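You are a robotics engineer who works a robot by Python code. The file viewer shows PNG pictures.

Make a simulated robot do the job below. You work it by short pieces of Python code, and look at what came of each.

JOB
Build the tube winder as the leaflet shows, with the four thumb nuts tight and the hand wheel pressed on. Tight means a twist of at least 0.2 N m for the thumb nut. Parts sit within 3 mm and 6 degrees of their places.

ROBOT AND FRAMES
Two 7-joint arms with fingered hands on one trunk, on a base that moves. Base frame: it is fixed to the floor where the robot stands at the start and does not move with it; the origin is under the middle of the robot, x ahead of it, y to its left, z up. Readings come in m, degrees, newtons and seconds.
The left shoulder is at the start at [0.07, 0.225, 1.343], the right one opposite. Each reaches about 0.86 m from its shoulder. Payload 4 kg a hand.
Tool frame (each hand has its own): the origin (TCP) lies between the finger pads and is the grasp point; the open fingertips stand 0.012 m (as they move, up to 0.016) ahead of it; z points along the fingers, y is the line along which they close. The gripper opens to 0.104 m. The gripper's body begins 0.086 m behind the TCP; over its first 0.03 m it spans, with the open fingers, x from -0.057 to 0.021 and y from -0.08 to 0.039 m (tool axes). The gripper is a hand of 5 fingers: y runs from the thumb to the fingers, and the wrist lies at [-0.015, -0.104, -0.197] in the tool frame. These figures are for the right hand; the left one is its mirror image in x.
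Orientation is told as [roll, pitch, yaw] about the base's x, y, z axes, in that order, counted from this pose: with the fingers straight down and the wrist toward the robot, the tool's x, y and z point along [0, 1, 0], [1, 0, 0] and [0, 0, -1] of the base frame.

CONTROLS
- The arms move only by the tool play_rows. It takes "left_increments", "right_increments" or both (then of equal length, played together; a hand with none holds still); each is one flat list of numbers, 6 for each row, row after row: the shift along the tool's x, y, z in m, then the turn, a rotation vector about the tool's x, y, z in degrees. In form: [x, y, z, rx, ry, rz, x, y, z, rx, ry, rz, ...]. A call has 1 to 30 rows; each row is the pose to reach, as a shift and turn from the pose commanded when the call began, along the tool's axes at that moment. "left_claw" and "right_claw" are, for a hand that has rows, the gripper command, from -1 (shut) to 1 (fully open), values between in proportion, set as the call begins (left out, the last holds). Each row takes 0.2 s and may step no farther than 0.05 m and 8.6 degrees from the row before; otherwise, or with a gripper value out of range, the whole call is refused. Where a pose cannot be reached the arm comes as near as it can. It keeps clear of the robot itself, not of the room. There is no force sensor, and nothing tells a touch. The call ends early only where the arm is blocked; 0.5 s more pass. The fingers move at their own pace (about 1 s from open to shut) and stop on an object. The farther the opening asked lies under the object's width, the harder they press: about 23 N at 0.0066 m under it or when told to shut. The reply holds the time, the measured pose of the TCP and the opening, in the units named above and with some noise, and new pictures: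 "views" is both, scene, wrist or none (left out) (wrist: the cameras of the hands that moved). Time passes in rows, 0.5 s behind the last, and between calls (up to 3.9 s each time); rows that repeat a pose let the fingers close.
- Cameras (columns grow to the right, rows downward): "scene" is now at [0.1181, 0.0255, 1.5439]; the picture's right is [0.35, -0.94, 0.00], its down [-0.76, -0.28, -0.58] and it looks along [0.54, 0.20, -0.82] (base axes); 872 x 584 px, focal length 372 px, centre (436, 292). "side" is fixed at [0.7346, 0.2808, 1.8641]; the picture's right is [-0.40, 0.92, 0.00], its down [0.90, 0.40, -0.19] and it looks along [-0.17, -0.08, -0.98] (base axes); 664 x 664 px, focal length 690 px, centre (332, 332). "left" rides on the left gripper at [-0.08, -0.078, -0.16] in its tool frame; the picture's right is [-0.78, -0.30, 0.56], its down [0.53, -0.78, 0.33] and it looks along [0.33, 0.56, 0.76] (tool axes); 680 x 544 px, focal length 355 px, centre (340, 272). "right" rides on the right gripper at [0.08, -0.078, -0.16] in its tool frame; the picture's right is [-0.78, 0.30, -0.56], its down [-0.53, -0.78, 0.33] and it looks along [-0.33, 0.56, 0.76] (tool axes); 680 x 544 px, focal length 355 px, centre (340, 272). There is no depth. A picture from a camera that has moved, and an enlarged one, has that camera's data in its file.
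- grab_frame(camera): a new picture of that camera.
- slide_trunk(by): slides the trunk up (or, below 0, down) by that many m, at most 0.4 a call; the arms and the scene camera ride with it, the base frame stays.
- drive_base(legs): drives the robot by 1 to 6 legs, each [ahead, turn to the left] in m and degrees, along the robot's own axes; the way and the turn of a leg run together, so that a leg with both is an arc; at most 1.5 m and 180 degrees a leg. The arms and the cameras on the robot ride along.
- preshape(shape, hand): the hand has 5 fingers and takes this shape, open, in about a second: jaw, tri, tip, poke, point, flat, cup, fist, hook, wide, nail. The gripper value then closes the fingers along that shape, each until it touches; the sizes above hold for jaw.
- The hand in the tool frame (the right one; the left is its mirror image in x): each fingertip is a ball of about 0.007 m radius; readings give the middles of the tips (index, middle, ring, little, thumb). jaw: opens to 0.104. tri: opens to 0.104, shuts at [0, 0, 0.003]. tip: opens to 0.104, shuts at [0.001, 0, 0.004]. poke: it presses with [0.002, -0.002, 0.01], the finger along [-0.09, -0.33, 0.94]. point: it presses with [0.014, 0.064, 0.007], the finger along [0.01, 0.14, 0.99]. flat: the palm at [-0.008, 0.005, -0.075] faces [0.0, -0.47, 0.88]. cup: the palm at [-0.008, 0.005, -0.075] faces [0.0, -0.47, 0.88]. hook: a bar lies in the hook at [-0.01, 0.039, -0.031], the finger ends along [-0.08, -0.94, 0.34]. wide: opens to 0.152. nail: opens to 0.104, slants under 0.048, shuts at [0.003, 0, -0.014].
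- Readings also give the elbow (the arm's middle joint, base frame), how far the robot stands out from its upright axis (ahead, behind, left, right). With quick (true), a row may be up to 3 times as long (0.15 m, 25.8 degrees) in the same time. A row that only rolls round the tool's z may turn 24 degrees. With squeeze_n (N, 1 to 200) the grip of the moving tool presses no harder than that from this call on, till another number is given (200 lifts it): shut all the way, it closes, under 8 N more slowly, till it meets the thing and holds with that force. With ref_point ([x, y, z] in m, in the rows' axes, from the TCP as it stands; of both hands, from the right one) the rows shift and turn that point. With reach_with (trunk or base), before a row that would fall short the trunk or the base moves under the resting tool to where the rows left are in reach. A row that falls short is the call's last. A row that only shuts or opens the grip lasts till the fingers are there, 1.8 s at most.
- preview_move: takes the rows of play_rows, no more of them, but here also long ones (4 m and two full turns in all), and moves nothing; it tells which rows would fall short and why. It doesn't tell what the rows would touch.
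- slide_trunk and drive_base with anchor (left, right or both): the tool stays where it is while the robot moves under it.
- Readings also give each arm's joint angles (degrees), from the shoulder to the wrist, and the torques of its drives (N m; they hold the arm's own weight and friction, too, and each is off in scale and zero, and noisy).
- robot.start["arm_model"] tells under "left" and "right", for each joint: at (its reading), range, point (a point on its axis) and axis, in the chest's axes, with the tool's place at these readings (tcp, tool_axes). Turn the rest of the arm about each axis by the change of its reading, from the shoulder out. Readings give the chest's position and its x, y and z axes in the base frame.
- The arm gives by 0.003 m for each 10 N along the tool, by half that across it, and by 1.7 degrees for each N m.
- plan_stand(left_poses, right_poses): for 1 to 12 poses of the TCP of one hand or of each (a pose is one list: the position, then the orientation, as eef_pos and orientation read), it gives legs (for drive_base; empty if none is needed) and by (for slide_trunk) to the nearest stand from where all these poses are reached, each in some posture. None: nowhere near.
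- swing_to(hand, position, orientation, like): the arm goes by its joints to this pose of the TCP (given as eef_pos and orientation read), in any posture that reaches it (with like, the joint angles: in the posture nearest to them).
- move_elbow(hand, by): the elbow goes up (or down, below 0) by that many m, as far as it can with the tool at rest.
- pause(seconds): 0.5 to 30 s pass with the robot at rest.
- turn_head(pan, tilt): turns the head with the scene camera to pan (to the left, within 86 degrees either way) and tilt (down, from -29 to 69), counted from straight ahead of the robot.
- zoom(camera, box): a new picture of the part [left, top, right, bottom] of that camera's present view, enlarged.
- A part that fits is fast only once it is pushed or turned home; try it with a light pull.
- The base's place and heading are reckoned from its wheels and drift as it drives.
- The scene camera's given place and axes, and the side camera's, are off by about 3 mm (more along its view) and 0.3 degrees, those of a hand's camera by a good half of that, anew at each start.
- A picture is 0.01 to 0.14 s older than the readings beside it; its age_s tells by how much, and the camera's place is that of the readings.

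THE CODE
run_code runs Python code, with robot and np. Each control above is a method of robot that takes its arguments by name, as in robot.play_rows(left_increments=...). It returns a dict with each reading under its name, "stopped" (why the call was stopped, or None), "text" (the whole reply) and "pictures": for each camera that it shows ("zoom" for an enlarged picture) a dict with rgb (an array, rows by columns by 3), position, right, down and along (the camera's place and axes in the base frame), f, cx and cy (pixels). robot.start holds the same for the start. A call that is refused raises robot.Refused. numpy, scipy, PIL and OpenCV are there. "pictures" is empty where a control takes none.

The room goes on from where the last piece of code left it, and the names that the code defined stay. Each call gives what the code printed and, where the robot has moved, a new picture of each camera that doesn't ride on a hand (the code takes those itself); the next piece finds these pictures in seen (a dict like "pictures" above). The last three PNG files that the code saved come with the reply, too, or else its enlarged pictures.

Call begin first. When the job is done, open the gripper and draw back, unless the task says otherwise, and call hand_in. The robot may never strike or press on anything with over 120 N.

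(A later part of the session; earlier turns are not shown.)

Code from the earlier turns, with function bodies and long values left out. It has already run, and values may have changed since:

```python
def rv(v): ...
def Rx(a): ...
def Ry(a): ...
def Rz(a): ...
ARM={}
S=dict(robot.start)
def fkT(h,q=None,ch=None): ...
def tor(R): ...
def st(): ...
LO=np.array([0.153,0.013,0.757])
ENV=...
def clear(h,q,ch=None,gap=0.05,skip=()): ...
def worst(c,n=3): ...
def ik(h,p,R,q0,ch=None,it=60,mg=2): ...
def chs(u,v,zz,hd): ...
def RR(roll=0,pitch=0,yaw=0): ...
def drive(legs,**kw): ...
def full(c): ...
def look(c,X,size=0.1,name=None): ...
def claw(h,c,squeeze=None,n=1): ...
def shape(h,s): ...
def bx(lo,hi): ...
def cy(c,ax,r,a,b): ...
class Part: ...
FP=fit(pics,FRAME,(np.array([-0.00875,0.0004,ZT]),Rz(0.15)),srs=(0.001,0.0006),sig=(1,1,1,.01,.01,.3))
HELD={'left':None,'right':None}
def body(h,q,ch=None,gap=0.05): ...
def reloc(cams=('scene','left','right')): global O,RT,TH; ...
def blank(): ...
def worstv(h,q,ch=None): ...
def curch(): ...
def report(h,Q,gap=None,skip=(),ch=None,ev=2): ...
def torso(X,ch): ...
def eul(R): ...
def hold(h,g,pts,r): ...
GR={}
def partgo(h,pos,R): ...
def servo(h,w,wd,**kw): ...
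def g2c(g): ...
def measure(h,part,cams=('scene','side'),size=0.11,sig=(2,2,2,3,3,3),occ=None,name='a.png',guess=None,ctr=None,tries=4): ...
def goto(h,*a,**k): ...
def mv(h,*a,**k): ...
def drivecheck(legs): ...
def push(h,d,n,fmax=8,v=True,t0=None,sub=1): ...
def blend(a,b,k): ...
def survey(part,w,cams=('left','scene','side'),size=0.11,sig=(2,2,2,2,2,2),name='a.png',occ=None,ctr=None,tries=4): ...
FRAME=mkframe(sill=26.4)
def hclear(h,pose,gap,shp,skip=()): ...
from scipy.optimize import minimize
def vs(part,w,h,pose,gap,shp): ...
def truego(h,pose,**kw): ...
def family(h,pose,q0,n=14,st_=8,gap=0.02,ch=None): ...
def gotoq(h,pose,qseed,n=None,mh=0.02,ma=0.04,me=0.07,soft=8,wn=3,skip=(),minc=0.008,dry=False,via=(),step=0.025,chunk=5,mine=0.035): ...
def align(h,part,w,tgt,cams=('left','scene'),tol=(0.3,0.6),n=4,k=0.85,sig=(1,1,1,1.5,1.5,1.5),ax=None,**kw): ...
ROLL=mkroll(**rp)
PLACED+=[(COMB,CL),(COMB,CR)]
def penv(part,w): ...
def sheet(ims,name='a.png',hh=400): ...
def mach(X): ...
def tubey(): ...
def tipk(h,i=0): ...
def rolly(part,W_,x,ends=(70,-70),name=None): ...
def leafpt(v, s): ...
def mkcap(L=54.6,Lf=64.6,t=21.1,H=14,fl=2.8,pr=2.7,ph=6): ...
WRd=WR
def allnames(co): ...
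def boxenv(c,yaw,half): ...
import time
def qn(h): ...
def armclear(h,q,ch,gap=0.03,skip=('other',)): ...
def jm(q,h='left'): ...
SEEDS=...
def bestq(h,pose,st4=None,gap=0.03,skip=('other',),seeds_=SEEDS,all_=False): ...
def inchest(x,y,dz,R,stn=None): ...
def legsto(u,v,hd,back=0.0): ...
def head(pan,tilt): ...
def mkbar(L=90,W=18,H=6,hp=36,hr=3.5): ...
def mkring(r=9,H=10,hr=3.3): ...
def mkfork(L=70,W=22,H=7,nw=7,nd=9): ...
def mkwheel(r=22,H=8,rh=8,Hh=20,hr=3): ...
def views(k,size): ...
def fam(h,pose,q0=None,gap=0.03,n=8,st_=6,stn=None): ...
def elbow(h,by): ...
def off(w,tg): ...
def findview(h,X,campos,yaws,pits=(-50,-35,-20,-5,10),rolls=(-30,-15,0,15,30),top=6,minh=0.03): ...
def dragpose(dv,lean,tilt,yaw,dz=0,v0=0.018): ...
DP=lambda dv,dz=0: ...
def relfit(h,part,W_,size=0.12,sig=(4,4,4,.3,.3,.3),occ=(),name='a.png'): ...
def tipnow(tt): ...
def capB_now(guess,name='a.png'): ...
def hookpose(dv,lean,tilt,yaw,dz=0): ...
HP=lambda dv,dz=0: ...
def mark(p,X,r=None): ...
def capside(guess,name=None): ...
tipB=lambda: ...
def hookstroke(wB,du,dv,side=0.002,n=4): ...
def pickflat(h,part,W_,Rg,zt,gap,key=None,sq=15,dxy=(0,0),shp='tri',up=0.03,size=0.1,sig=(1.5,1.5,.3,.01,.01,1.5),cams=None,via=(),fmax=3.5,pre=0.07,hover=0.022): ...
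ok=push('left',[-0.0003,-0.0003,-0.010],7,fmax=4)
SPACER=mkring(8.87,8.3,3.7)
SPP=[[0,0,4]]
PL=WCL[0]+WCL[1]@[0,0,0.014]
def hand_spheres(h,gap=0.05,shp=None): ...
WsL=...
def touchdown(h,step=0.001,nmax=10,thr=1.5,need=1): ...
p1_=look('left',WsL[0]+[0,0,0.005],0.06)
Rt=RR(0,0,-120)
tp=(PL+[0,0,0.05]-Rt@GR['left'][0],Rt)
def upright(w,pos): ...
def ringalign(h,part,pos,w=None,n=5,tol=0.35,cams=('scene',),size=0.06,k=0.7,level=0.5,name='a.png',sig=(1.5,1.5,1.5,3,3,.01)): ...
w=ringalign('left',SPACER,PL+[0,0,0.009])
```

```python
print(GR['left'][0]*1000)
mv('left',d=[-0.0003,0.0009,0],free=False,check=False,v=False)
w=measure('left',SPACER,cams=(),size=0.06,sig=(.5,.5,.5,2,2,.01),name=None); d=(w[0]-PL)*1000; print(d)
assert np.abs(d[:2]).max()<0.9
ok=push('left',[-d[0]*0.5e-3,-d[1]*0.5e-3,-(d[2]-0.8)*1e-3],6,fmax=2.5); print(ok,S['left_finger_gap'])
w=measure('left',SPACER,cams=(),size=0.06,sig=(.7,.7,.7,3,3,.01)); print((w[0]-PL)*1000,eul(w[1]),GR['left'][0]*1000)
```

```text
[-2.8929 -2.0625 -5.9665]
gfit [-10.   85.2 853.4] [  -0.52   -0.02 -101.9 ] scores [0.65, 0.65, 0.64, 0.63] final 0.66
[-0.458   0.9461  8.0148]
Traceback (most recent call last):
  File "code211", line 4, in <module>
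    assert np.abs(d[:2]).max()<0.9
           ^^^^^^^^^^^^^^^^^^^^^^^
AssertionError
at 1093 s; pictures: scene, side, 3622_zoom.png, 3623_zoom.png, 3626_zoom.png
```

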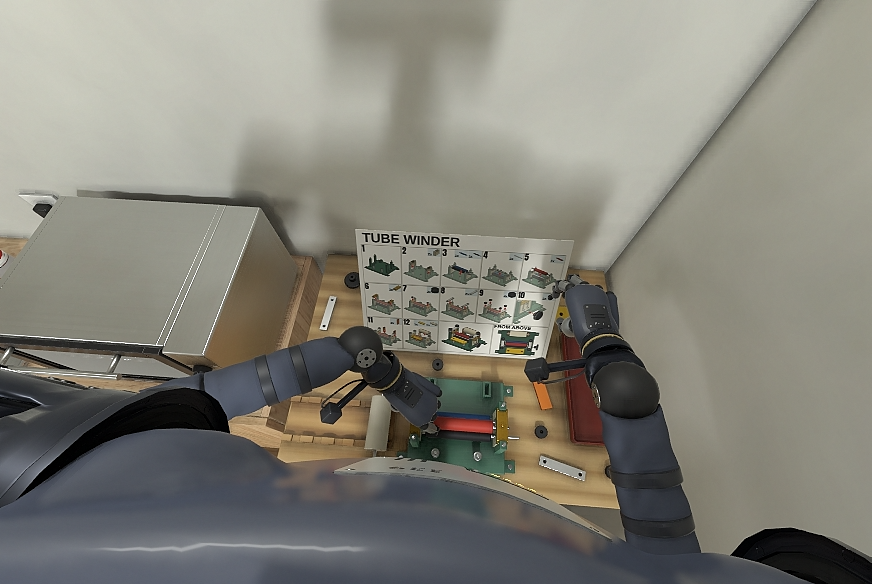

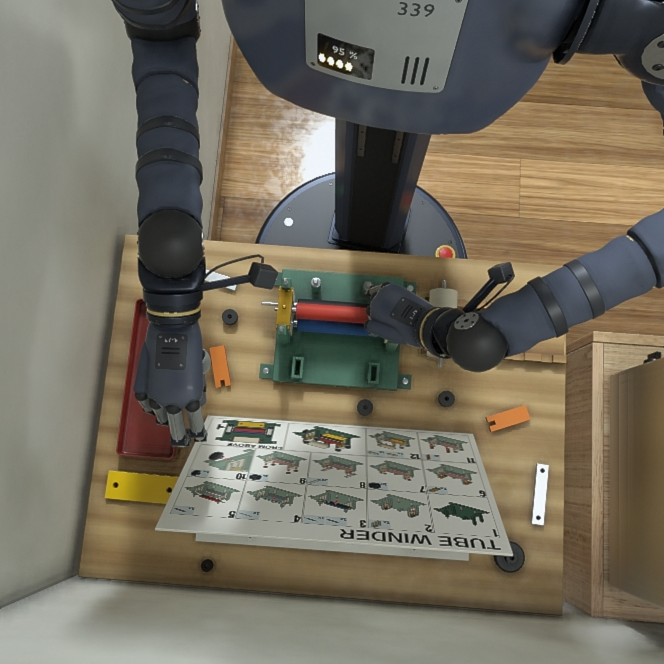

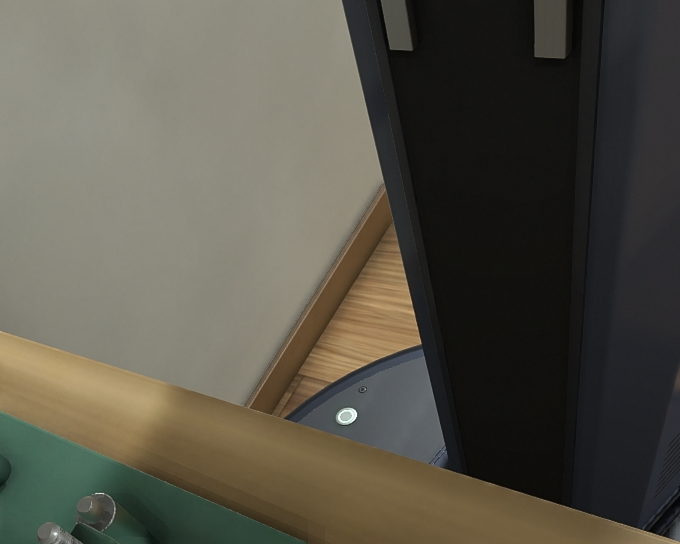

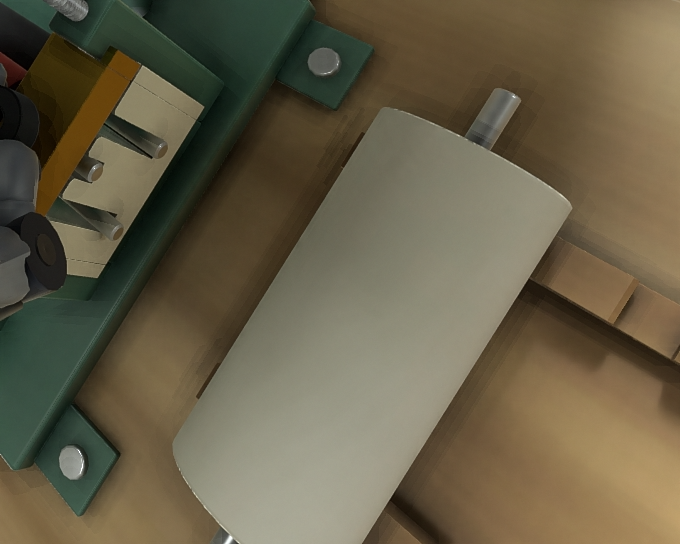

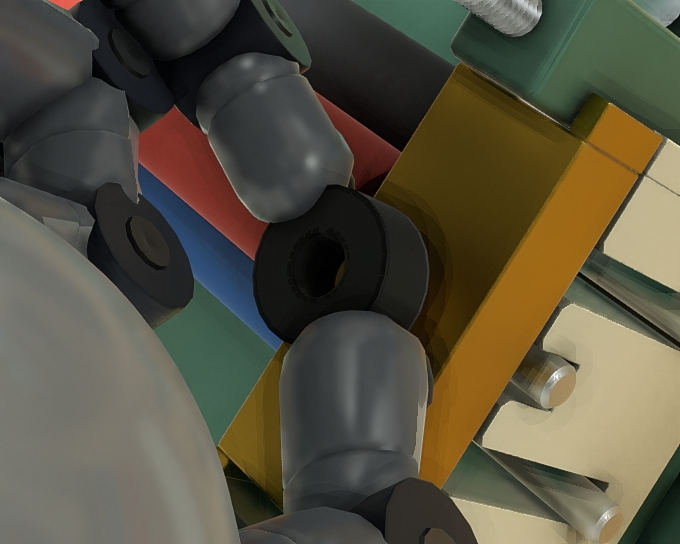

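```python
mv('left',d=[0.0004,-0.0010,-0.001],free=False,check=False,v=False)
w=measure('left',SPACER,cams=(),size=0.06,sig=(.3,.3,.3,2,2,.01),name=None); d=(w[0]-PL)*1000; print(d)
ok=push('left',[-d[0]*0.6e-3,-(d[1]+0.3)*0.6e-3,-0.001],1,fmax=2.5)
ok=push('left',[0,0,-(d[2]-1.8)*1e-3],5,fmax=2.5); print(ok,S['left_finger_gap'])
w=measure('left',SPACER,cams=(),size=0.06,sig=(.7,.7,.7,3,3,.01)); print((w[0]-PL)*1000,eul(w[1]),GR['left'][0]*1000)
```

```text
gfit [-10.1  85.2 853.3] [  -0.37    0.18 -101.92] scores [0.64, 0.64, 0.64, 0.63] final 0.66
[-0.5113  1.0203  7.8895]
1.3 [-0.0, 0.0, 0.0] [1.1, 0.9, 0.6]
1.2 [-0.0, 0.0, 0.0] [-0.5, -1.8, 0.6]
2.4 [-1.1, 3.2, 1.8] [0.6, 0.8, 0.2]
3.7 [-1.4, 3.5, 2.2] [0.2, 0.9, 0.6]
4.9 [-1.0, 2.7, 1.5] [0.8, 0.1, 0.7]
6.1 [-1.4, 2.5, 1.1] [0.3, -0.5, 0.3]
True 0.013
gfit [ -9.8  83.1 845.8] [  -1.82    0.38 -101.87] scores [0.64, 0.63, 0.63, 0.63] final 0.63
[-0.1749 -1.0998  0.3558] [  -1.82    0.38 -101.87] [-3.617  -1.8875 -5.6301]
at 1100 s; pictures: scene, side, a.png
```

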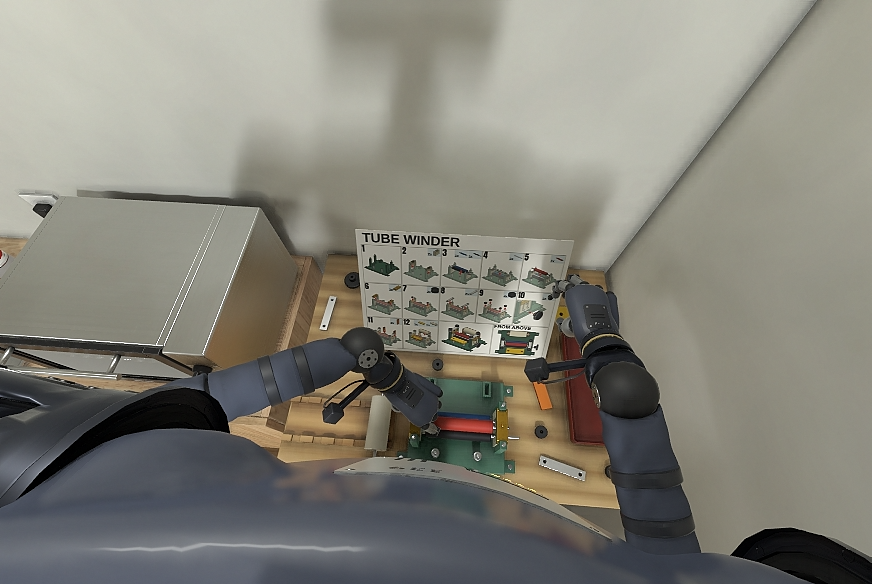

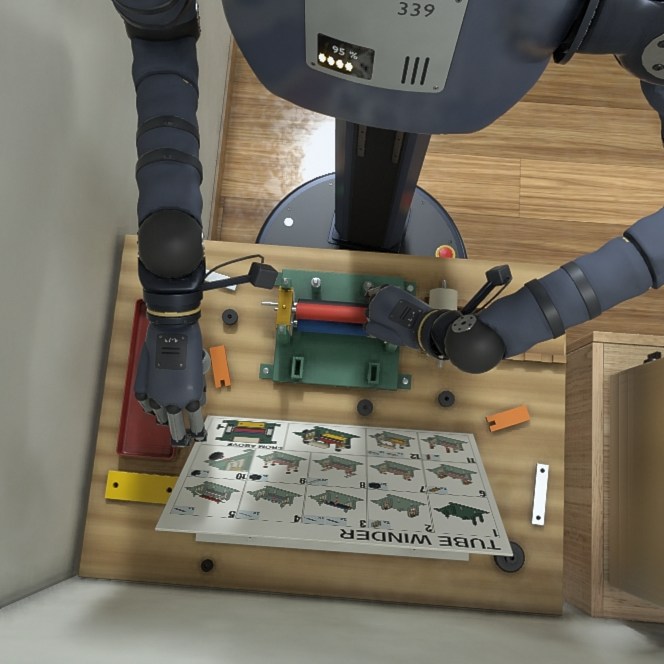

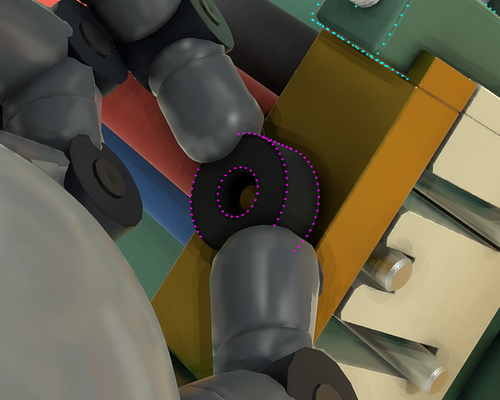

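```python
print(claw('left',g2c(0.026),n=5)); HELD['left']=None
print(push('left',[0,0,0.02],4,fmax=6,v=False))
mv('left',d=[0,0.0,0.035],free=False,check=False,v=False)
mv('left',d=[0.02,0.06,0.0],free=False,v=False)
WSL=survey(SPACER,(PL,np.eye(3)),cams=('left','scene','side'),sig=(1,1,1,2,2,.01),size=0.06)
print((WSL[0]-PL)*1000,eul(WSL[1]))
PLACED.append((SPACER,WSL)); ENV['spL']=penv(SPACER,WSL)
```

```text
0.0272
True
gfit [ -9.4  83.4 845.7] [0.13 0.24 0.  ] scores [0.79, 0.79, 0.79, 0.79] final 0.79
[ 0.1833 -0.8458  0.2362] [0.13 0.24 0.  ]
at 1110 s; pictures: scene, side, a.png
```

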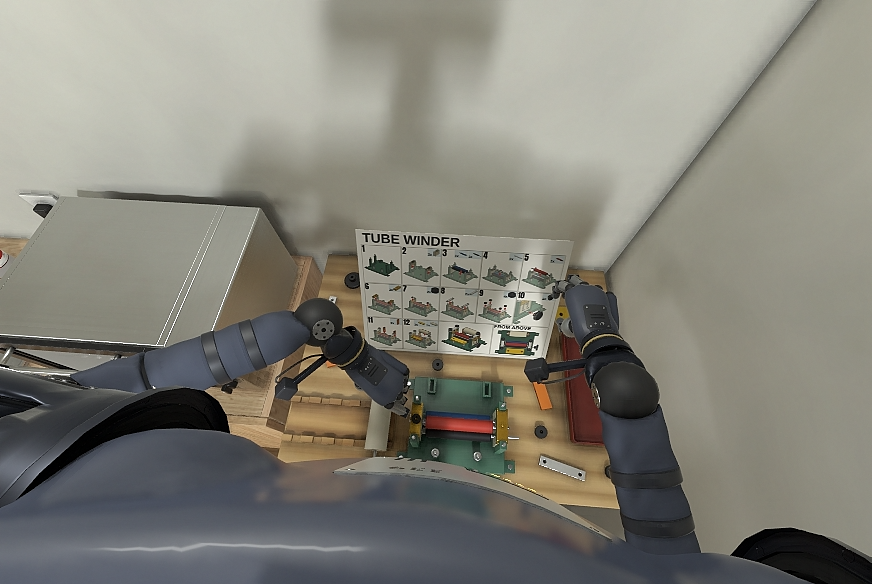

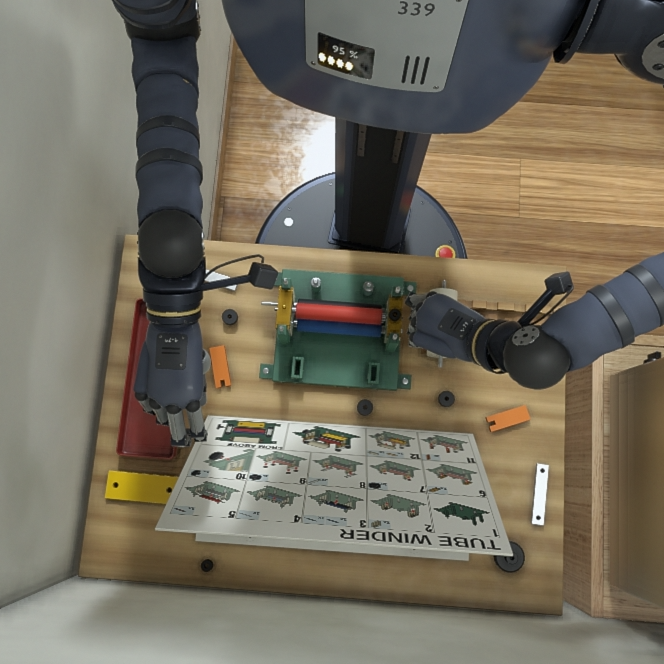

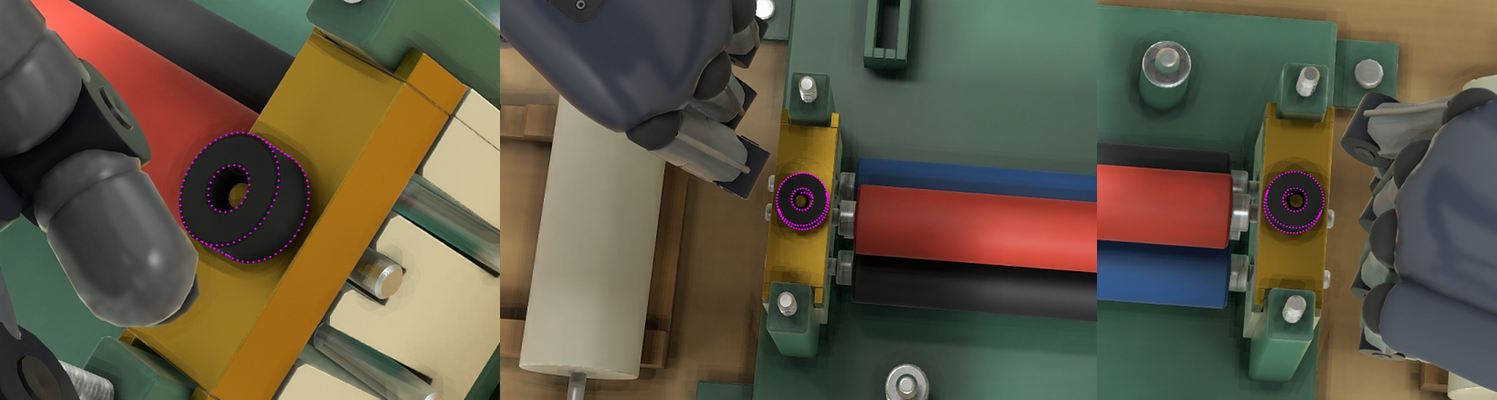

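```python
WsB=survey(SPACER,(np.array([0.3836,-0.1705,0.759]),np.eye(3)),cams=('side',),sig=(3,3,.1,.01,.01,.01),occ=[],size=0.06,tries=8)
fS=ENV.pop('spacerB')
def mkplate(L=116,W=40,H=4,hp=42,hr=3.2,hy=0):return Part([bx([-L/2,-W/2,0],[L/2,W/2,H])],[cy([s*hp,hy,0],2,hr,-0.001,H+0.001) for s in(-1,1)])
ENV['yplate']=boxenv([0.274,-0.279,0.761],0,[0.021,0.059,0.004])
MIDN=np.array([0.003,0,-0.0145])
def nailpose(c,yaw,lean,tilt=0):
    R=Rz(yaw-90)@Rx(tilt)@Ry(-lean)@RR(0,0,90);return np.array(c)+[0,0,0.0085]-R@MIDN,R
for c in (WsB[0],[0.36,-0.22,0.759],[0.345,-0.24,0.759],[0.33,-0.25,0.759],[0.335,-0.27,0.759]):
    print(np.round(c,3))
    for lean in (0,10,20,30,35,40,45,50):
        res=[]
        for yaw in range(0,125,10):
            wv=worst(hclear('right',nailpose(c,yaw,lean),0.028,'nail',('other','table')),3);res.append((wv[0][0],yaw,wv))
        res.sort(key=lambda r:-r[0]);print('   lean',lean,res[0][1:])
        if res[0][0]>0.014:break
ENV['spacerB']=penv(SPACER,WsB)
```

```text
gfit [ 383.7 -170.5  759. ] [-0.  0.  0.] scores [0.74, 0.74, 0.74, 0.74, 0.74, 0.74, 0.74, 0.74] final 0.73
[ 0.384 -0.171  0.759]
   lean 0 (20, [(-0.0138, 'back', 13), (-0.0117, 'gus', 3), (-0.0066, 'leaf', 0)])
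   lean 10 (100, [(-0.0151, 'back', 45), (0.0323, 'gus', 22), (0.0626, 'rwall', 0)])
   lean 20 (110, [(-0.0074, 'back', 45), (0.0255, 'gus', 22), (0.0542, 'rwall', 0)])
   lean 30 (120, [(0.0014, 'back', 45), (0.0261, 'gus', 22), (0.0366, 'rwall', 3)])
   lean 35 (120, [(0.0051, 'back', 45), (0.0264, 'gus', 22), (0.0324, 'rwall', 0)])
   lean 40 (120, [(0.0089, 'back', 45), (0.0256, 'rwall', 0), (0.0267, 'gus', 22)])
   lean 45 (110, [(0.0124, 'back', 45), (0.0135, 'tray', 3), (0.0216, 'gus', 22)])
   lean 50 (120, [(0.0128, 'back', 17), (0.0133, 'rwall', 0), (0.0156, 'tray', 3)])
[ 0.36  -0.22   0.759]
   lean 0 (90, [(-0.0027, 'back', 13), (0.014, 'rwall', 0), (0.0591, 'yplate', 19)])
   lean 10 (100, [(0.009, 'back', 45), (0.0132, 'rwall', 0), (0.0579, 'yplate', 26)])
   lean 20 (90, [(0.014, 'rwall', 0), (0.0144, 'back', 43), (0.0563, 'yplate', 17)])
   lean 30 (80, [(0.0179, 'back', 43), (0.0287, 'rwall', 0), (0.046, 'yplate', 15)])
[ 0.345 -0.24   0.759]
   lean 0 (40, [(0.0154, 'back', 13), (0.0161, 'yplate', 17), (0.0174, 'rwall', 0)])
[ 0.33  -0.25   0.759]
   lean 0 (40, [(0.007, 'yplate', 20), (0.0074, 'rwall', 0), (0.0305, 'back', 13)])
   lean 10 (50, [(0.0095, 'yplate', 17), (0.0173, 'rwall', 0), (0.0324, 'back', 43)])
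   lean 20 (60, [(0.0112, 'yplate', 17), (0.0207, 'rwall', 0), (0.0371, 'back', 43)])
   lean 30 (70, [(0.0136, 'yplate', 17), (0.0161, 'rwall', 0), (0.0452, 'back', 43)])
   lean 35 (70, [(0.0126, 'yplate', 17), (0.021, 'rwall', 0), (0.0402, 'tray', 3)])
   lean 40 (70, [(0.0115, 'yplate', 17), (0.0257, 'rwall', 0), (0.0263, 'tray', 3)])
   lean 45 (70, [(0.0104, 'yplate', 17), (0.0119, 'tray', 3), (0.0301, 'rwall', 0)])
   lean 50 (50, [(0.0047, 'yplate', 17), (0.0087, 'leaf', 3), (0.0105, 'tray', 3)])
[ 0.335 -0.27   0.759]
   lean 0 (20, [(0.0063, 'yplate', 20), (0.0092, 'leaf', 3), (0.0155, 'rwall', 0)])
   lean 10 (40, [(0.0094, 'yplate', 17), (0.0118, 'rwall', 0), (0.0297, 'back', 43)])
   lean 20 (50, [(0.0107, 'yplate', 17), (0.0176, 'rwall', 0), (0.0323, 'back', 43)])
   lean 30 (60, [(0.0126, 'yplate', 17), (0.0158, 'rwall', 0), (0.0386, 'back', 43)])
   lean 35 (60, [(0.0116, 'yplate', 17), (0.0229, 'rwall', 0), (0.0402, 'tray', 3)])
   lean 40 (60, [(0.0106, 'yplate', 17), (0.0263, 'tray', 3), (0.0297, 'rwall', 0)])
   lean 45 (70, [(0.0101, 'rwall', 0), (0.0119, 'tray', 3), (0.0141, 'yplate', 17)])
   lean 50 (50, [(-0.0018, 'tray', 3), (0.0057, 'yplate', 17), (0.0157, 'leaf', 3)])
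at 1110 s; pictures: a.png
```

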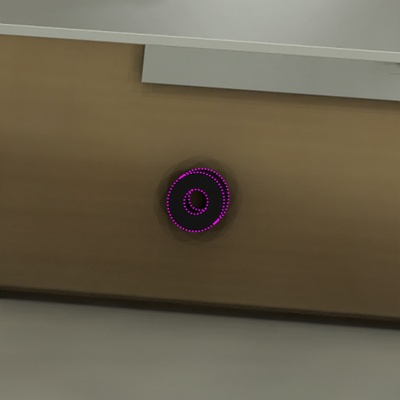

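```python
SEEDR=SEEDS+[[21,29,38,118,37,-83,-72],[10,15,20,90,60,-60,-120],[15,15,0,70,70,-50,-135],[30,0,0,60,40,-70,-100],[40,-10,10,50,30,-70,-110],[0,10,10,90,20,-40,-40]]
def bestfam(h,pose,stn,gap=0.028,seeds_=SEEDR):
    ch=chs(*stn);best=None
    for b in bestq(h,pose,stn,gap,seeds_=seeds_,all_=True)[:3]:
        for i,q in family(h,pose,b[1].astype(float),n=5,st_=10,gap=gap,ch=ch):
            c=armclear(h,q,ch,gap);sc=min(c[0],0.05)*1000+min(jm(q,h),15)
            if best is None or sc>best[0]:best=(round(sc),q.round(0).astype(int).tolist(),c)
    return best
PB=nailpose(WsB[0],102,44);PV=nailpose([0.345,-0.24,0.759],40,0)
print(worst(hclear('right',PB,0.028,'nail',('other','table','spacerB')),4))
t0=time.time()
for stn in [(-0.243,0.035,1.2,-7.6),(-0.243,0.035,1.28,-7.6),(-0.243,0.035,1.2,10),(-0.243,0.035,1.3,10),(-0.243,0.035,1.3,20),(-0.243,0.035,1.38,20),(-0.29,0.06,1.25,20),(-0.345,0.088,1.18,17.7),(-0.243,0.035,1.3,30)]:
    print(stn,bestfam('right',PB,stn),bestfam('right',PV,stn))
print(time.time()-t0);blank()
```

```text
[(0.0114, 'back', 45), (0.0148, 'tray', 3), (0.0194, 'gus', 22), (0.0366, 'yplate', 3)]
(-0.243, 0.035, 1.2, -7.6) (59, [33, 5, -2, 56, 58, -71, -135], (0.044, 'rwall', 'fore6')) (34, [33, -6, 21, 67, 18, -80, -65], (0.019, 'rwall', 'fore6'))
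(-0.243, 0.035, 1.28, -7.6) (59, [39, 0, 10, 31, 53, -65, -156], (0.044, 'rwall', 'fore6')) (34, [35, -7, 32, 51, 13, -68, -77], (0.019, 'rwall', 'fore6'))
(-0.243, 0.035, 1.2, 10) (59, [17, 14, 17, 75, 60, -76, -131], (0.044, 'rwall', 'fore6')) (34, [23, 1, 40, 84, 20, -89, -68], (0.019, 'rwall', 'fore6'))
(-0.243, 0.035, 1.3, 10) (59, [22, 9, 27, 53, 54, -71, -152], (0.044, 'leaf', 'fore4')) (34, [24, 1, 45, 66, 20, -74, -79], (0.019, 'rwall', 'fore6'))
(-0.243, 0.035, 1.3, 20) (59, [11, 15, 30, 61, 64, -70, -149], (0.044, 'rwall', 'fore6')) (34, [17, 5, 54, 72, 25, -77, -78], (0.019, 'rwall', 'fore6'))
(-0.243, 0.035, 1.38, 20) (59, [44, 37, -128, 30, 55, 48, -22], (0.044, 'rwall', 'fore6')) (34, [20, 9, 58, 51, 27, -63, -89], (0.019, 'rwall', 'fore6'))
(-0.29, 0.06, 1.25, 20) (59, [17, 24, 25, 57, 69, -71, -144], (0.044, 'rwall', 'fore6')) (34, [24, 12, 52, 68, 24, -81, -75], (0.019, 'rwall', 'fore6'))
(-0.345, 0.088, 1.18, 17.7) (59, [30, 31, 14, 47, 72, -73, -140], (0.044, 'rwall', 'fore6')) (34, [36, 19, 46, 58, 22, -83, -71], (0.019, 'rwall', 'fore6'))
(-0.243, 0.035, 1.3, 30) (59, [1, 18, 41, 66, 69, -71, -149], (0.044, 'leaf', 'fore4')) (34, [10, 9, 63, 76, 31, -78, -78], (0.019, 'rwall', 'fore6'))
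2.4152138233184814
at 1110 s; pictures: a.png
```

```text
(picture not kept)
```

```python
shape('left','tri'); claw('left',g2c(0.03),n=1)
goto('left',inchest(0.35,0.10,-0.39,RR(0,-15,-20)))
legs=[[0,27.6]]; print(drivecheck(legs)); st(); blank()
```

```text
plan left n 19 cost 44 ik 0.0 [(0.027, 'postL', 'hand31'), (0.045, 'spL', 'hand34')] qend [-19  29 -32 137 -10 -57  28]
ends [-0.2431  0.0361  1.4096] 20.0 {'left': (0.132, 'leaf', 'hand31'), 'right': (0.04, 'leaf', 'hand33')}
0.04
t 1120.8 chest [-0.2431  0.0361  1.4096] head -7.64 stopped None
left [0.1148 0.0874 1.0177] [  0.  -14.7 -27.5] gap 0.0303 tri q [-20.1, 27.7, -31.4, 136.6, -9.7, -56.7, 26.5] elb [-0.209  0.401  1.122]
right [ 0.174  -0.1637  1.0087] [  0.1 -24.9   2.6] gap 0.033 tri q [-20.1, 11.5, -14.8, 124.5, -6.4, -41.0, 13.3] elb [-0.306 -0.244  1.099]
at 1121 s; pictures: scene, side, a.png
```

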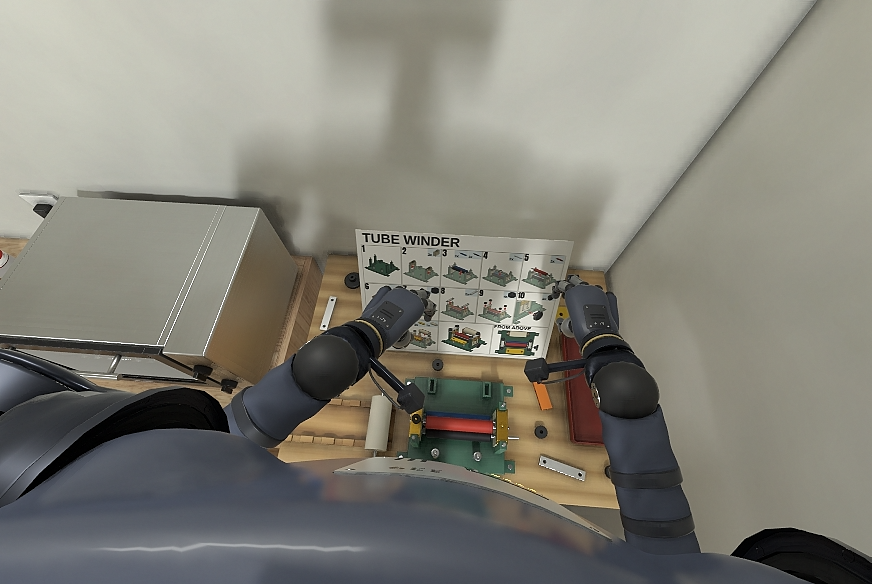

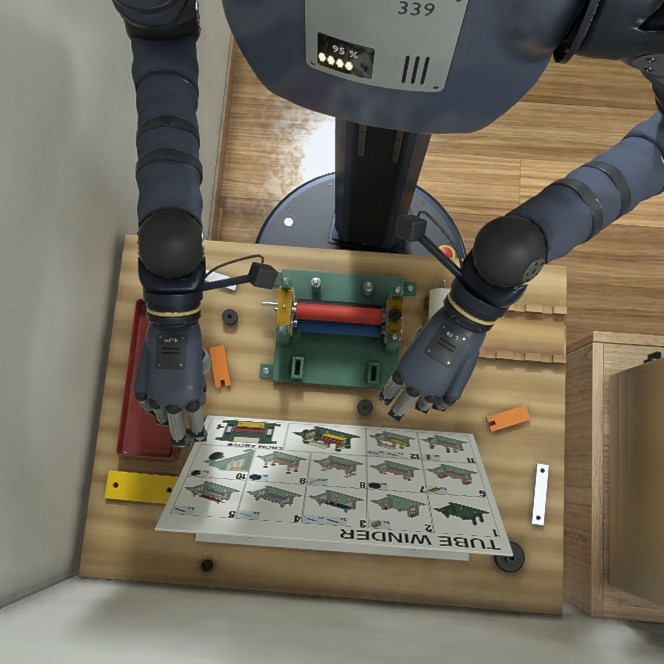

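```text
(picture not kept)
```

```python
drive(legs); head(-20,62); reloc(('scene','right'))
shape('right','nail'); claw('right',g2c(0.028),n=5); print(S['right_fingertips'])
c0=curch(); STN=(c0[0],c0[1],1.30,c0[3]); print(STN)
PB=nailpose(WsB[0],102,44)
PE=(PB[0]+[-0.012,-0.018,0.035],PB[1])
print(worst(hclear('right',PE,0.028,'nail',('other',)),3),bestfam('right',PE,STN))
for p_ in ((np.array([0.30,-0.275,1.04]),Ry(-60)@RR(0,0,60)),(np.array([0.2,-0.26,0.98]),Ry(-45)@RR(0,0,45)),(np.array([0.33,-0.26,0.90]),Ry(-50)@RR(0,0,65))):
    print(worst(hclear('right',p_,0.028,'nail',('other',)),3),bestfam('right',p_,STN))
blank()
```

```text
t 1124.7 chest [-0.243   0.0361  1.4096] head 19.77 stopped None
left [0.051  0.2477 1.0188] [  0.  -14.9  -0.1] gap 0.0303 tri q [-20.0, 27.6, -31.4, 136.6, -9.8, -56.7, 26.5] elb [-0.381  0.374  1.124]
right [0.218  0.0517 1.0083] [  0.1 -24.9  29.9] gap 0.033 tri q [-20.2, 11.6, -14.7, 124.5, -6.3, -40.9, 13.3] elb [-0.169 -0.241  1.097]
drive stopped: None
scene 66 dp [0.1 0.1 0.2] dr [0.01 0.02 0.1 ] 0.04
right 56 dp [-1.3 -0.8  1. ] dr [ 0.11 -0.08  0.05] 0.03
reloc yaw 0.093 t [-0.1  0.1  0. ]
[[0.0022, 0.0211, -0.014], [-0.0095, -0.0037, -0.0468], [-0.0254, -0.007, -0.0552], [-0.0364, -0.008, -0.0621], [0.0021, -0.0217, -0.015]]
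(np.float64(-0.24314514045362692), np.float64(0.03576921619510322), 1.3, np.float64(19.864155316708054))
[(0.0235, 'back', 45), (0.0241, 'rwall', 0), (0.0287, 'spacerB', 26)] (41, [12, 10, 43, 71, 54, -82, -147], (0.026, 'rwall', 'fore6'))
[(-0.0346, 'rwall', 0), (0.0565, 'leaf', 24), (0.1189, 'back', 36)] (-18, [3, 0, 68, 118, 76, -86, -109], (-0.033, 'rwall', 'fore6'))
[(-0.0061, 'rwall', 0), (0.0857, 'leaf', 26), (0.1431, 'gus', 24)] (11, [-32, -3, 55, 128, 87, -58, -93], (-0.004, 'rwall', 'fore6'))
[(-0.0226, 'rwall', 0), (0.0264, 'leaf', 23), (0.0781, 'back', 43)] (-6, [3, -1, 61, 99, 67, -80, -123], (-0.021, 'rwall', 'fore6'))
at 1129 s; pictures: scene, side, a.png
```

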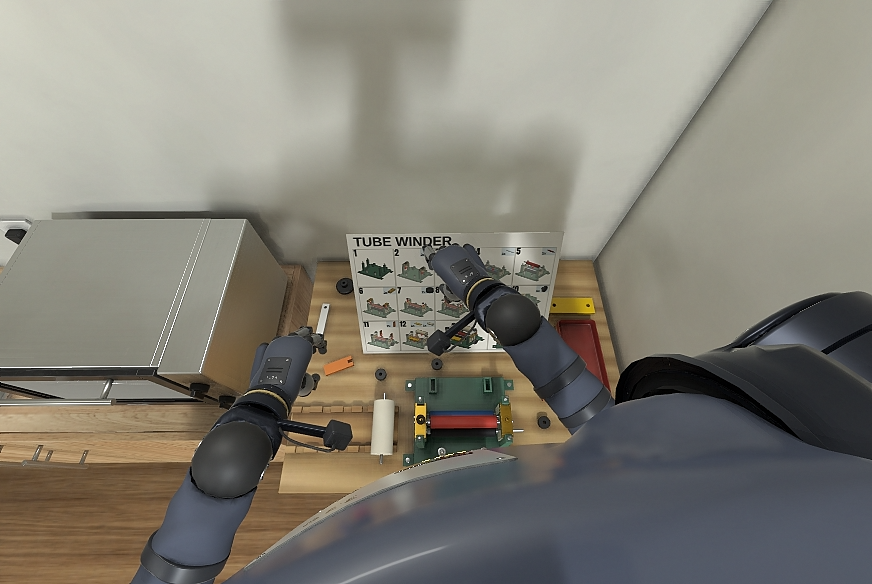

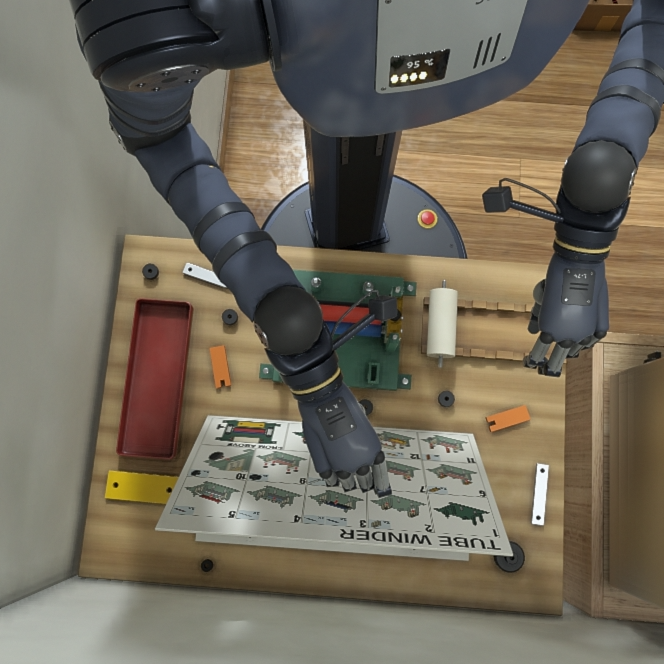

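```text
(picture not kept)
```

```python
import inspect
st()
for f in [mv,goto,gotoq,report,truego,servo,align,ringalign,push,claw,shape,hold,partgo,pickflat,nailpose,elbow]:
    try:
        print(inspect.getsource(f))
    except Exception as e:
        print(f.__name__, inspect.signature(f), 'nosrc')
```

```text
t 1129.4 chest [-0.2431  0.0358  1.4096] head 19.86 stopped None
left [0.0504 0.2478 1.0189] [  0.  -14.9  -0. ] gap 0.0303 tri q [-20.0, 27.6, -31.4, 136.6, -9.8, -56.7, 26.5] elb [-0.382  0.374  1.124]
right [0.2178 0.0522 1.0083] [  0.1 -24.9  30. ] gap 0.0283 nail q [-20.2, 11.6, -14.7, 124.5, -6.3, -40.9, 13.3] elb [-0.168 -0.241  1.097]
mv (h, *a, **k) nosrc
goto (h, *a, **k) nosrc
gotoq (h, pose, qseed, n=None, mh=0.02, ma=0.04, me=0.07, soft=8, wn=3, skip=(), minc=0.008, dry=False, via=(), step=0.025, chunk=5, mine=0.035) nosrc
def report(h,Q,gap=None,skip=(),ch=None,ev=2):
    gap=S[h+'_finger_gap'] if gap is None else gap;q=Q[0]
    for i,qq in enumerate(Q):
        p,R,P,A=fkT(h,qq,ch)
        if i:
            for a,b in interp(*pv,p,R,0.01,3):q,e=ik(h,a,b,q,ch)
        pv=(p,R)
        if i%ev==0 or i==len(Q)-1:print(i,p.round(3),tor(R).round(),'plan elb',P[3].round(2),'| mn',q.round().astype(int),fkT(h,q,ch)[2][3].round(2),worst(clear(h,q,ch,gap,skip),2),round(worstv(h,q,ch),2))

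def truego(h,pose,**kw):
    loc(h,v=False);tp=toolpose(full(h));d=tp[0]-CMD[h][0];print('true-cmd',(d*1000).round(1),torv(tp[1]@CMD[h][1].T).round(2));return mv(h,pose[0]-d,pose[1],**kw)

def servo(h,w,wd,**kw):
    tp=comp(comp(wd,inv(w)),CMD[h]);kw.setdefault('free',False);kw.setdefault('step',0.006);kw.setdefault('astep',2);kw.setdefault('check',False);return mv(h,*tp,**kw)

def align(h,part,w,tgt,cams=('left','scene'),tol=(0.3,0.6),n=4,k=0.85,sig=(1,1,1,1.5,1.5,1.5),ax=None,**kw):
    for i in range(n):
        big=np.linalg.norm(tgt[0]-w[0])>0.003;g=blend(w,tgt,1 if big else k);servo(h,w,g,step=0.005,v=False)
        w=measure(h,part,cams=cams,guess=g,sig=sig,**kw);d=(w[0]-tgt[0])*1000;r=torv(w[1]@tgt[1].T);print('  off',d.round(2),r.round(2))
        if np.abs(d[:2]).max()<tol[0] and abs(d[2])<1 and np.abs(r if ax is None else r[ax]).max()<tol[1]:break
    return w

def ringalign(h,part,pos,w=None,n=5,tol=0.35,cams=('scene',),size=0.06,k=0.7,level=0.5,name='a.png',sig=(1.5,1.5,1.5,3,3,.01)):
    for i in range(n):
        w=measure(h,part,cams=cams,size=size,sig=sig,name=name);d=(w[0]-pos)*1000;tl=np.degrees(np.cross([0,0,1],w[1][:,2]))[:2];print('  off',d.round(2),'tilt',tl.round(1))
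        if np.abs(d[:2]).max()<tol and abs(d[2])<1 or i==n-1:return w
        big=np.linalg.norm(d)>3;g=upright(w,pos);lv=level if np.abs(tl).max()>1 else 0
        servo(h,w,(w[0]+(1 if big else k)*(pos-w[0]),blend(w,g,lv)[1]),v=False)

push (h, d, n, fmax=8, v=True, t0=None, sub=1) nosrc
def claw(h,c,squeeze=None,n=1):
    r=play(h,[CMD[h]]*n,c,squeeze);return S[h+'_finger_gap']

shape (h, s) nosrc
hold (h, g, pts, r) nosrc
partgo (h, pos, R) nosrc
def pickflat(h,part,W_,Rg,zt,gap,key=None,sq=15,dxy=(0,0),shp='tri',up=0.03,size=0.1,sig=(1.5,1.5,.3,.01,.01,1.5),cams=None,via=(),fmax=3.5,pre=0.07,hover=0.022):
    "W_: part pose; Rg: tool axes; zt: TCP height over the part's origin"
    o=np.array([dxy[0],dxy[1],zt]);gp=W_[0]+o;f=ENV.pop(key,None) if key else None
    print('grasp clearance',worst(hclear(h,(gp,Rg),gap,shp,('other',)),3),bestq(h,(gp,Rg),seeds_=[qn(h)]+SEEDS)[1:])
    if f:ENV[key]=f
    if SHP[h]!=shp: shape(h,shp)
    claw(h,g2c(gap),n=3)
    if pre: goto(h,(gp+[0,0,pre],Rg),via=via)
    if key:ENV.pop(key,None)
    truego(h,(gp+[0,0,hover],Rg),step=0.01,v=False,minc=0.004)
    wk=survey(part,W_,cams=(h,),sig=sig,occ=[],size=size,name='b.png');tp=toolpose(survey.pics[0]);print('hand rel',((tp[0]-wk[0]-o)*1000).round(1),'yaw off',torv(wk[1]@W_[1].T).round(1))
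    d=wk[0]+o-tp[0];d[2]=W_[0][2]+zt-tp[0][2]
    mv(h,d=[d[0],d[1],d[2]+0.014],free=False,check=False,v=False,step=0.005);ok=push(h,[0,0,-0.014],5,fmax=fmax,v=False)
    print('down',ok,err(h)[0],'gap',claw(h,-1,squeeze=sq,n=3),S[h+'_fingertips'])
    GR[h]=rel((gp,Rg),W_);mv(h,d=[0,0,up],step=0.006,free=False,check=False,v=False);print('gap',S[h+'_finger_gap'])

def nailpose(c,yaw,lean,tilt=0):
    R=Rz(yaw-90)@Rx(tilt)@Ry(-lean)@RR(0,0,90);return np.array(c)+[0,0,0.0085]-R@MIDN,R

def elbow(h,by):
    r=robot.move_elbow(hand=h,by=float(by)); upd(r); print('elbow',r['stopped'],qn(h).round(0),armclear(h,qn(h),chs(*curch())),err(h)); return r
at 1129 s; pictures: none, as the robot has not moved
```

```python
ps=[full(c) for c in ('scene','side')]
from PIL import Image
Image.fromarray(ps[0]['rgb']).save('a.png');Image.fromarray(ps[1]['rgb']).save('b.png')
print(ps[0]['rgb'].shape,ps[1]['rgb'].shape)
print(list(ENV.keys()))
print(STN if 'STN' in globals() else None, PB,PE)
```

```text
(584, 872, 3) (664, 664, 3)
['back', 'rwall', 'table', 'counter', 'oven', 'leaf', 'postL', 'postR', 'tray', 'wheel', 'plate', 'pins', 'socks', 'gus', 'rails', 'paper', 'black', 'blue', 'tube', 'red', 'barL', 'orangeL', 'nutL', 'nutB', 'capL', 'capR', 'spL', 'yplate', 'spacerB']
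(np.float64(-0.24314514045362692), np.float64(0.03576921619510322), 1.3, np.float64(19.864155316708054)) (array([ 0.3956, -0.168 ,  0.7591]), array([[-0.7036, -0.2079,  0.6795],
       [-0.1496,  0.9781,  0.1444],
       [-0.6947,  0.    , -0.7193]])) (array([ 0.3836, -0.186 ,  0.7941]), array([[-0.7036, -0.2079,  0.6795],
       [-0.1496,  0.9781,  0.1444],
       [-0.6947,  0.    , -0.7193]]))
at 1129 s; pictures: a.png, b.png
```

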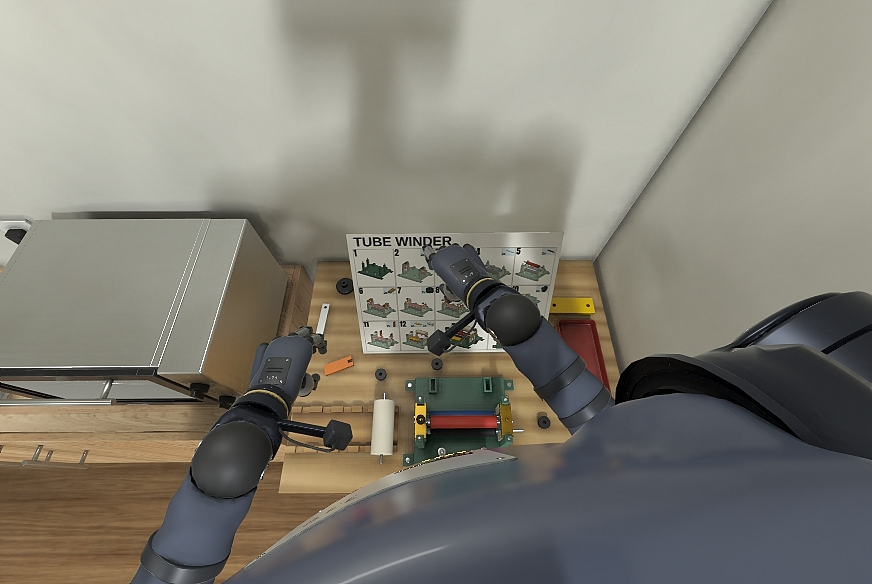

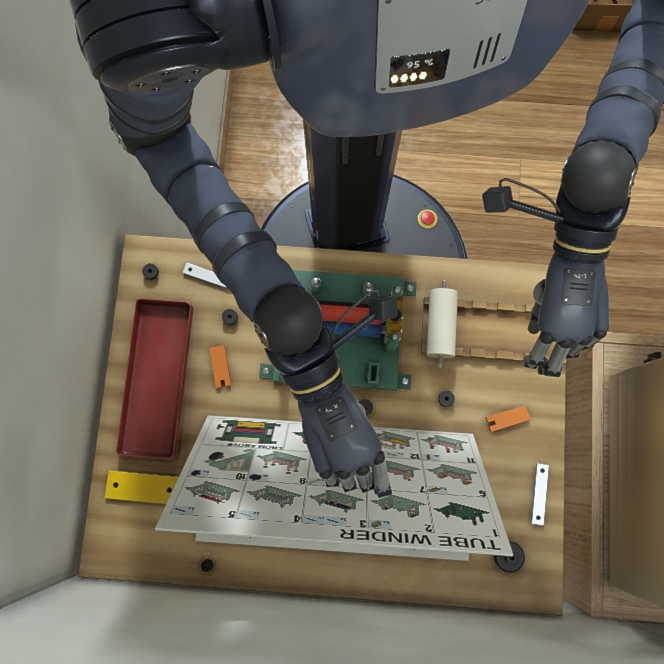

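```python
import time
ch=chs(*STN)
qPE,e=ik('right',*PE,np.array([12,10,43,71,54,-82,-147.]),ch);print(qPE.round(),e)
ENV.pop('other',None)
t=time.time();c=clear('right',qPE,ch,0.028);print(time.time()-t,worst(c,6))
qPB,e=ik('right',*PB,qPE,ch);print(qPB.round(),e,worst(clear('right',qPB,ch,0.028),6))
print(robot.start['arm_model']['right'].keys() if isinstance(robot.start['arm_model']['right'],dict) else type(robot.start['arm_model']['right']))
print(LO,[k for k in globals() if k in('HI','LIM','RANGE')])
X,r,n=body('right',qPE,ch,0.028)[:3];print(list(zip(n,r.round(3))))
print(fkT('right',qPE,ch)[2].round(3))
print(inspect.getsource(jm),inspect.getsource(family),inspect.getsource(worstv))
```

```text
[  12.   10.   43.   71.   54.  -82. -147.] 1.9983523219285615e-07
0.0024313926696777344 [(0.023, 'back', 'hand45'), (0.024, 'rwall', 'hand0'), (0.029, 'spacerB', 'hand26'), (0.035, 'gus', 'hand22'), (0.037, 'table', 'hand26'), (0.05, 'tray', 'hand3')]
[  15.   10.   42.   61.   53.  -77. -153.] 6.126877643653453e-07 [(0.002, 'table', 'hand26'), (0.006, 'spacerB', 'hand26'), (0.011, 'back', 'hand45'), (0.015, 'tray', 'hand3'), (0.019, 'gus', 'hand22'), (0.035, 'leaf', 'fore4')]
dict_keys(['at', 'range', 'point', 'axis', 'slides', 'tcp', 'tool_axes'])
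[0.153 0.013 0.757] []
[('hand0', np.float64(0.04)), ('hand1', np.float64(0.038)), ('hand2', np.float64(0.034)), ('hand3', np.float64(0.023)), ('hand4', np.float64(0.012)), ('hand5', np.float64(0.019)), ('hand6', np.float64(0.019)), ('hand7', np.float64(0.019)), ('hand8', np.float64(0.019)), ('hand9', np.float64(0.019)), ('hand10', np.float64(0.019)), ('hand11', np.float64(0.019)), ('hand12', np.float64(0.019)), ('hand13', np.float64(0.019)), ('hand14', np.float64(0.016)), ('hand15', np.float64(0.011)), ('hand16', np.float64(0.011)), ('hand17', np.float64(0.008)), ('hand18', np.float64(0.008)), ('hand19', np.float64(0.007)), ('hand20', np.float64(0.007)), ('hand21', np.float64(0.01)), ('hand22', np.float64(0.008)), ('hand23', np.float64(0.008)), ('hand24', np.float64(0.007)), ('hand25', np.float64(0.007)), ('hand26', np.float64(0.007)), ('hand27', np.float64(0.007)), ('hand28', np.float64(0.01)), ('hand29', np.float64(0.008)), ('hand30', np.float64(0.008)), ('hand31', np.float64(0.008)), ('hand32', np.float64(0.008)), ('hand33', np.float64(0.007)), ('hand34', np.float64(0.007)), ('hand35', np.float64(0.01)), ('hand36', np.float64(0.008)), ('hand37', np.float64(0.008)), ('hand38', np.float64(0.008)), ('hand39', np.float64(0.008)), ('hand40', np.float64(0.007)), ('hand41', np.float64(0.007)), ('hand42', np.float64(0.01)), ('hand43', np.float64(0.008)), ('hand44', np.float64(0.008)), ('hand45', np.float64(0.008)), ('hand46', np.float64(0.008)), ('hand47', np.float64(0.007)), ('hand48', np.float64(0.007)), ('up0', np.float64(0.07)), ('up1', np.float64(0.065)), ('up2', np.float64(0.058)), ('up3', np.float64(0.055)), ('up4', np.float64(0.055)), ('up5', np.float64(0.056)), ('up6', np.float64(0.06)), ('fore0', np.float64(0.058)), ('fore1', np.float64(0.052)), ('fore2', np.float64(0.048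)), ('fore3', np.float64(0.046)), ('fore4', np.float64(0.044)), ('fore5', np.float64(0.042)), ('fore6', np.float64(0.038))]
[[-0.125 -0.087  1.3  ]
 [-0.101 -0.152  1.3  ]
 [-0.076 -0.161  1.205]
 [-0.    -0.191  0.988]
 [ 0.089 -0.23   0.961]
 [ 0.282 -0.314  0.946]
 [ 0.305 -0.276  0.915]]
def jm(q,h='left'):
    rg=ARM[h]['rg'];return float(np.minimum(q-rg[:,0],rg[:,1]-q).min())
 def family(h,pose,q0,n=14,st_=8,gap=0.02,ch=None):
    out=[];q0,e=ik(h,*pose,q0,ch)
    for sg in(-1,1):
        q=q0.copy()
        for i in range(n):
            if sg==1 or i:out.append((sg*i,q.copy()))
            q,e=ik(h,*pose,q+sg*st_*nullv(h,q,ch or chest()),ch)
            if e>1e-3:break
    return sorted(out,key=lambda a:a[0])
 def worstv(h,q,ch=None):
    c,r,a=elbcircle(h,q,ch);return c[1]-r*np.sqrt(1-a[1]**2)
at 1129 s; pictures: none, as the robot has not moved
```

```python
def margin(h,q,ch,gap,skip=(),mh=0.018,ma=0.03):
    X,r,n=body(h,q,ch,gap)[:3];nh=sum(k[:2] not in('up','fo') for k in n);need=np.array([mh if k[:2] not in('up','fo') else ma for k in n]);m=1
    for k,f in ENV.items():
        if k not in skip: m=min(m,float((f(X)-r-need).min()))
    ia=[i for i,k in enumerate(n) if k not in('up0','up1','up2')]
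    m=min(m,float((torso(X[ia],ch)-r[ia]).min())-0.005)
    return m
def rrt(h,qa,qb,ch,gap,skip=(),mh=0.018,ma=0.03,it=1500,seed=0,jmin=6,spread=35):
    rng=np.random.default_rng(seed);rg=ARM[h]['rg'];Wq=np.array([1,1,.8,.8,.45,.45,.25])
    ok=lambda q:jm(q,h)>=jmin and margin(h,q,ch,gap,skip,mh,ma)>=0
    def seg(a,b):
        n=int(np.abs((b-a)*Wq).max()/1.5)+1
        return all(ok(a+(b-a)*t) for t in np.linspace(0,1,n+1)[1:])
    print('ends',margin(h,qa,ch,gap,skip,mh,ma),margin(h,qb,ch,gap,skip,mh,ma))
    if seg(qa,qb):return [qa,qb]
    lo=np.maximum(np.minimum(qa,qb)-spread,rg[:,0]+jmin);hi=np.minimum(np.maximum(qa,qb)+spread,rg[:,1]-jmin)
    Ts=[([qa],[-1]),([qb],[-1])]
    def ext(Tr,q):
        D=np.linalg.norm((np.array(Tr[0])-q)*Wq,axis=1);i=int(D.argmin());a=Tr[0][i];b=q if D[i]<8 else a+(q-a)*8/D[i]
        if seg(a,b):Tr[0].append(b);Tr[1].append(i);return 2 if D[i]<8 else 1
        return 0
    for k in range(it):
        A_,B_=Ts[k%2],Ts[1-k%2]
        if ext(A_,rng.uniform(lo,hi)):
            while (s:=ext(B_,A_[0][-1]))==1:pass
            if s==2:
                P=[]
                for Tr in Ts:
                    i=len(Tr[0])-1;p=[]
                    while i>=0:p.append(Tr[0][i]);i=Tr[1][i]
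                    P.append(p)
                P=P[0][::-1]+P[1][1:]
                for _ in range(150):
                    if len(P)<3:break
                    i,j=sorted(rng.choice(len(P),2,replace=False))
                    if j>i+1 and seg(P[i],P[j]):P=P[:i+1]+P[j:]
                return P
    return None
chN=chs(*curch())
t=time.time();P1=rrt('right',qn('right'),qPE,chN,0.028,mh=0.02,ma=0.03);print(time.time()-t,[p.round().astype(int).tolist() for p in P1] if P1 else None)
print(min(margin('right',qPE,chs(STN[0],STN[1],zz,STN[3]),0.028) for zz in np.linspace(1.3,1.41,12)))
print([worst(clear('right',qPE,chs(STN[0],STN[1],zz,STN[3]),0.028),2) for zz in np.linspace(1.3,1.41,4)])
```

```text
ends 0.02593806824168998 -0.009199110491340028
4.705625057220459 None
-0.007356356436357441
[[(0.023, 'back', 'hand45'), (0.024, 'rwall', 'hand0')], [(0.023, 'back', 'hand45'), (0.024, 'rwall', 'hand0')], [(0.023, 'back', 'hand45'), (0.024, 'rwall', 'hand0')], [(0.011, 'leaf', 'hand8'), (0.023, 'back', 'hand45')]]
at 1129 s; pictures: none, as the robot has not moved
```

```python
def maxclear(h,q0,chl,gap,w=2e-5,jmin=10,mh=0.018,ma=0.03,cap=0.025):
    f=lambda q:-min(min(margin(h,q,c,gap,(),mh,ma) for c in chl),cap)+w*0.05*np.sum((q-q0)**2)+max(0,jmin-jm(q,h))*0.01
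    r=minimize(f,q0,method='Nelder-Mead',options=dict(maxfev=900,initial_simplex=np.vstack([q0,q0+np.eye(7)*6])));return r.x,min(margin(h,r.x,c,gap,(),mh,ma) for c in chl)
ch=chs(*STN)
qI,m=maxclear('right',np.array([-5,12,25,110,30,-60,-60.]),[ch,chN],0.028);print(qI.round(),m,fkT('right',qI,ch)[0].round(3),tor(fkT('right',qI,ch)[1]).round())
for sd in range(3):
    t=time.time();P2=rrt('right',qI,qPE,ch,0.028,mh=0.018,ma=0.028,seed=sd,it=2500);print(time.time()-t,[p.round().astype(int).tolist() for p in P2] if P2 else None)
    if P2:break
```

```text
[ -9.  12.  34. 110.  23. -59. -57.] 0.025000004168904362 [ 0.341 -0.3    0.898] [-35.  -2.  37.]
ends 0.02500001762605385 -0.0024063983697860634
1.3243603706359863 [[-9, 12, 34, 110, 23, -59, -57], [8, 9, 39, 76, 51, -78, -136], [12, 10, 43, 71, 54, -82, -147]]
at 1129 s; pictures: none, as the robot has not moved
```

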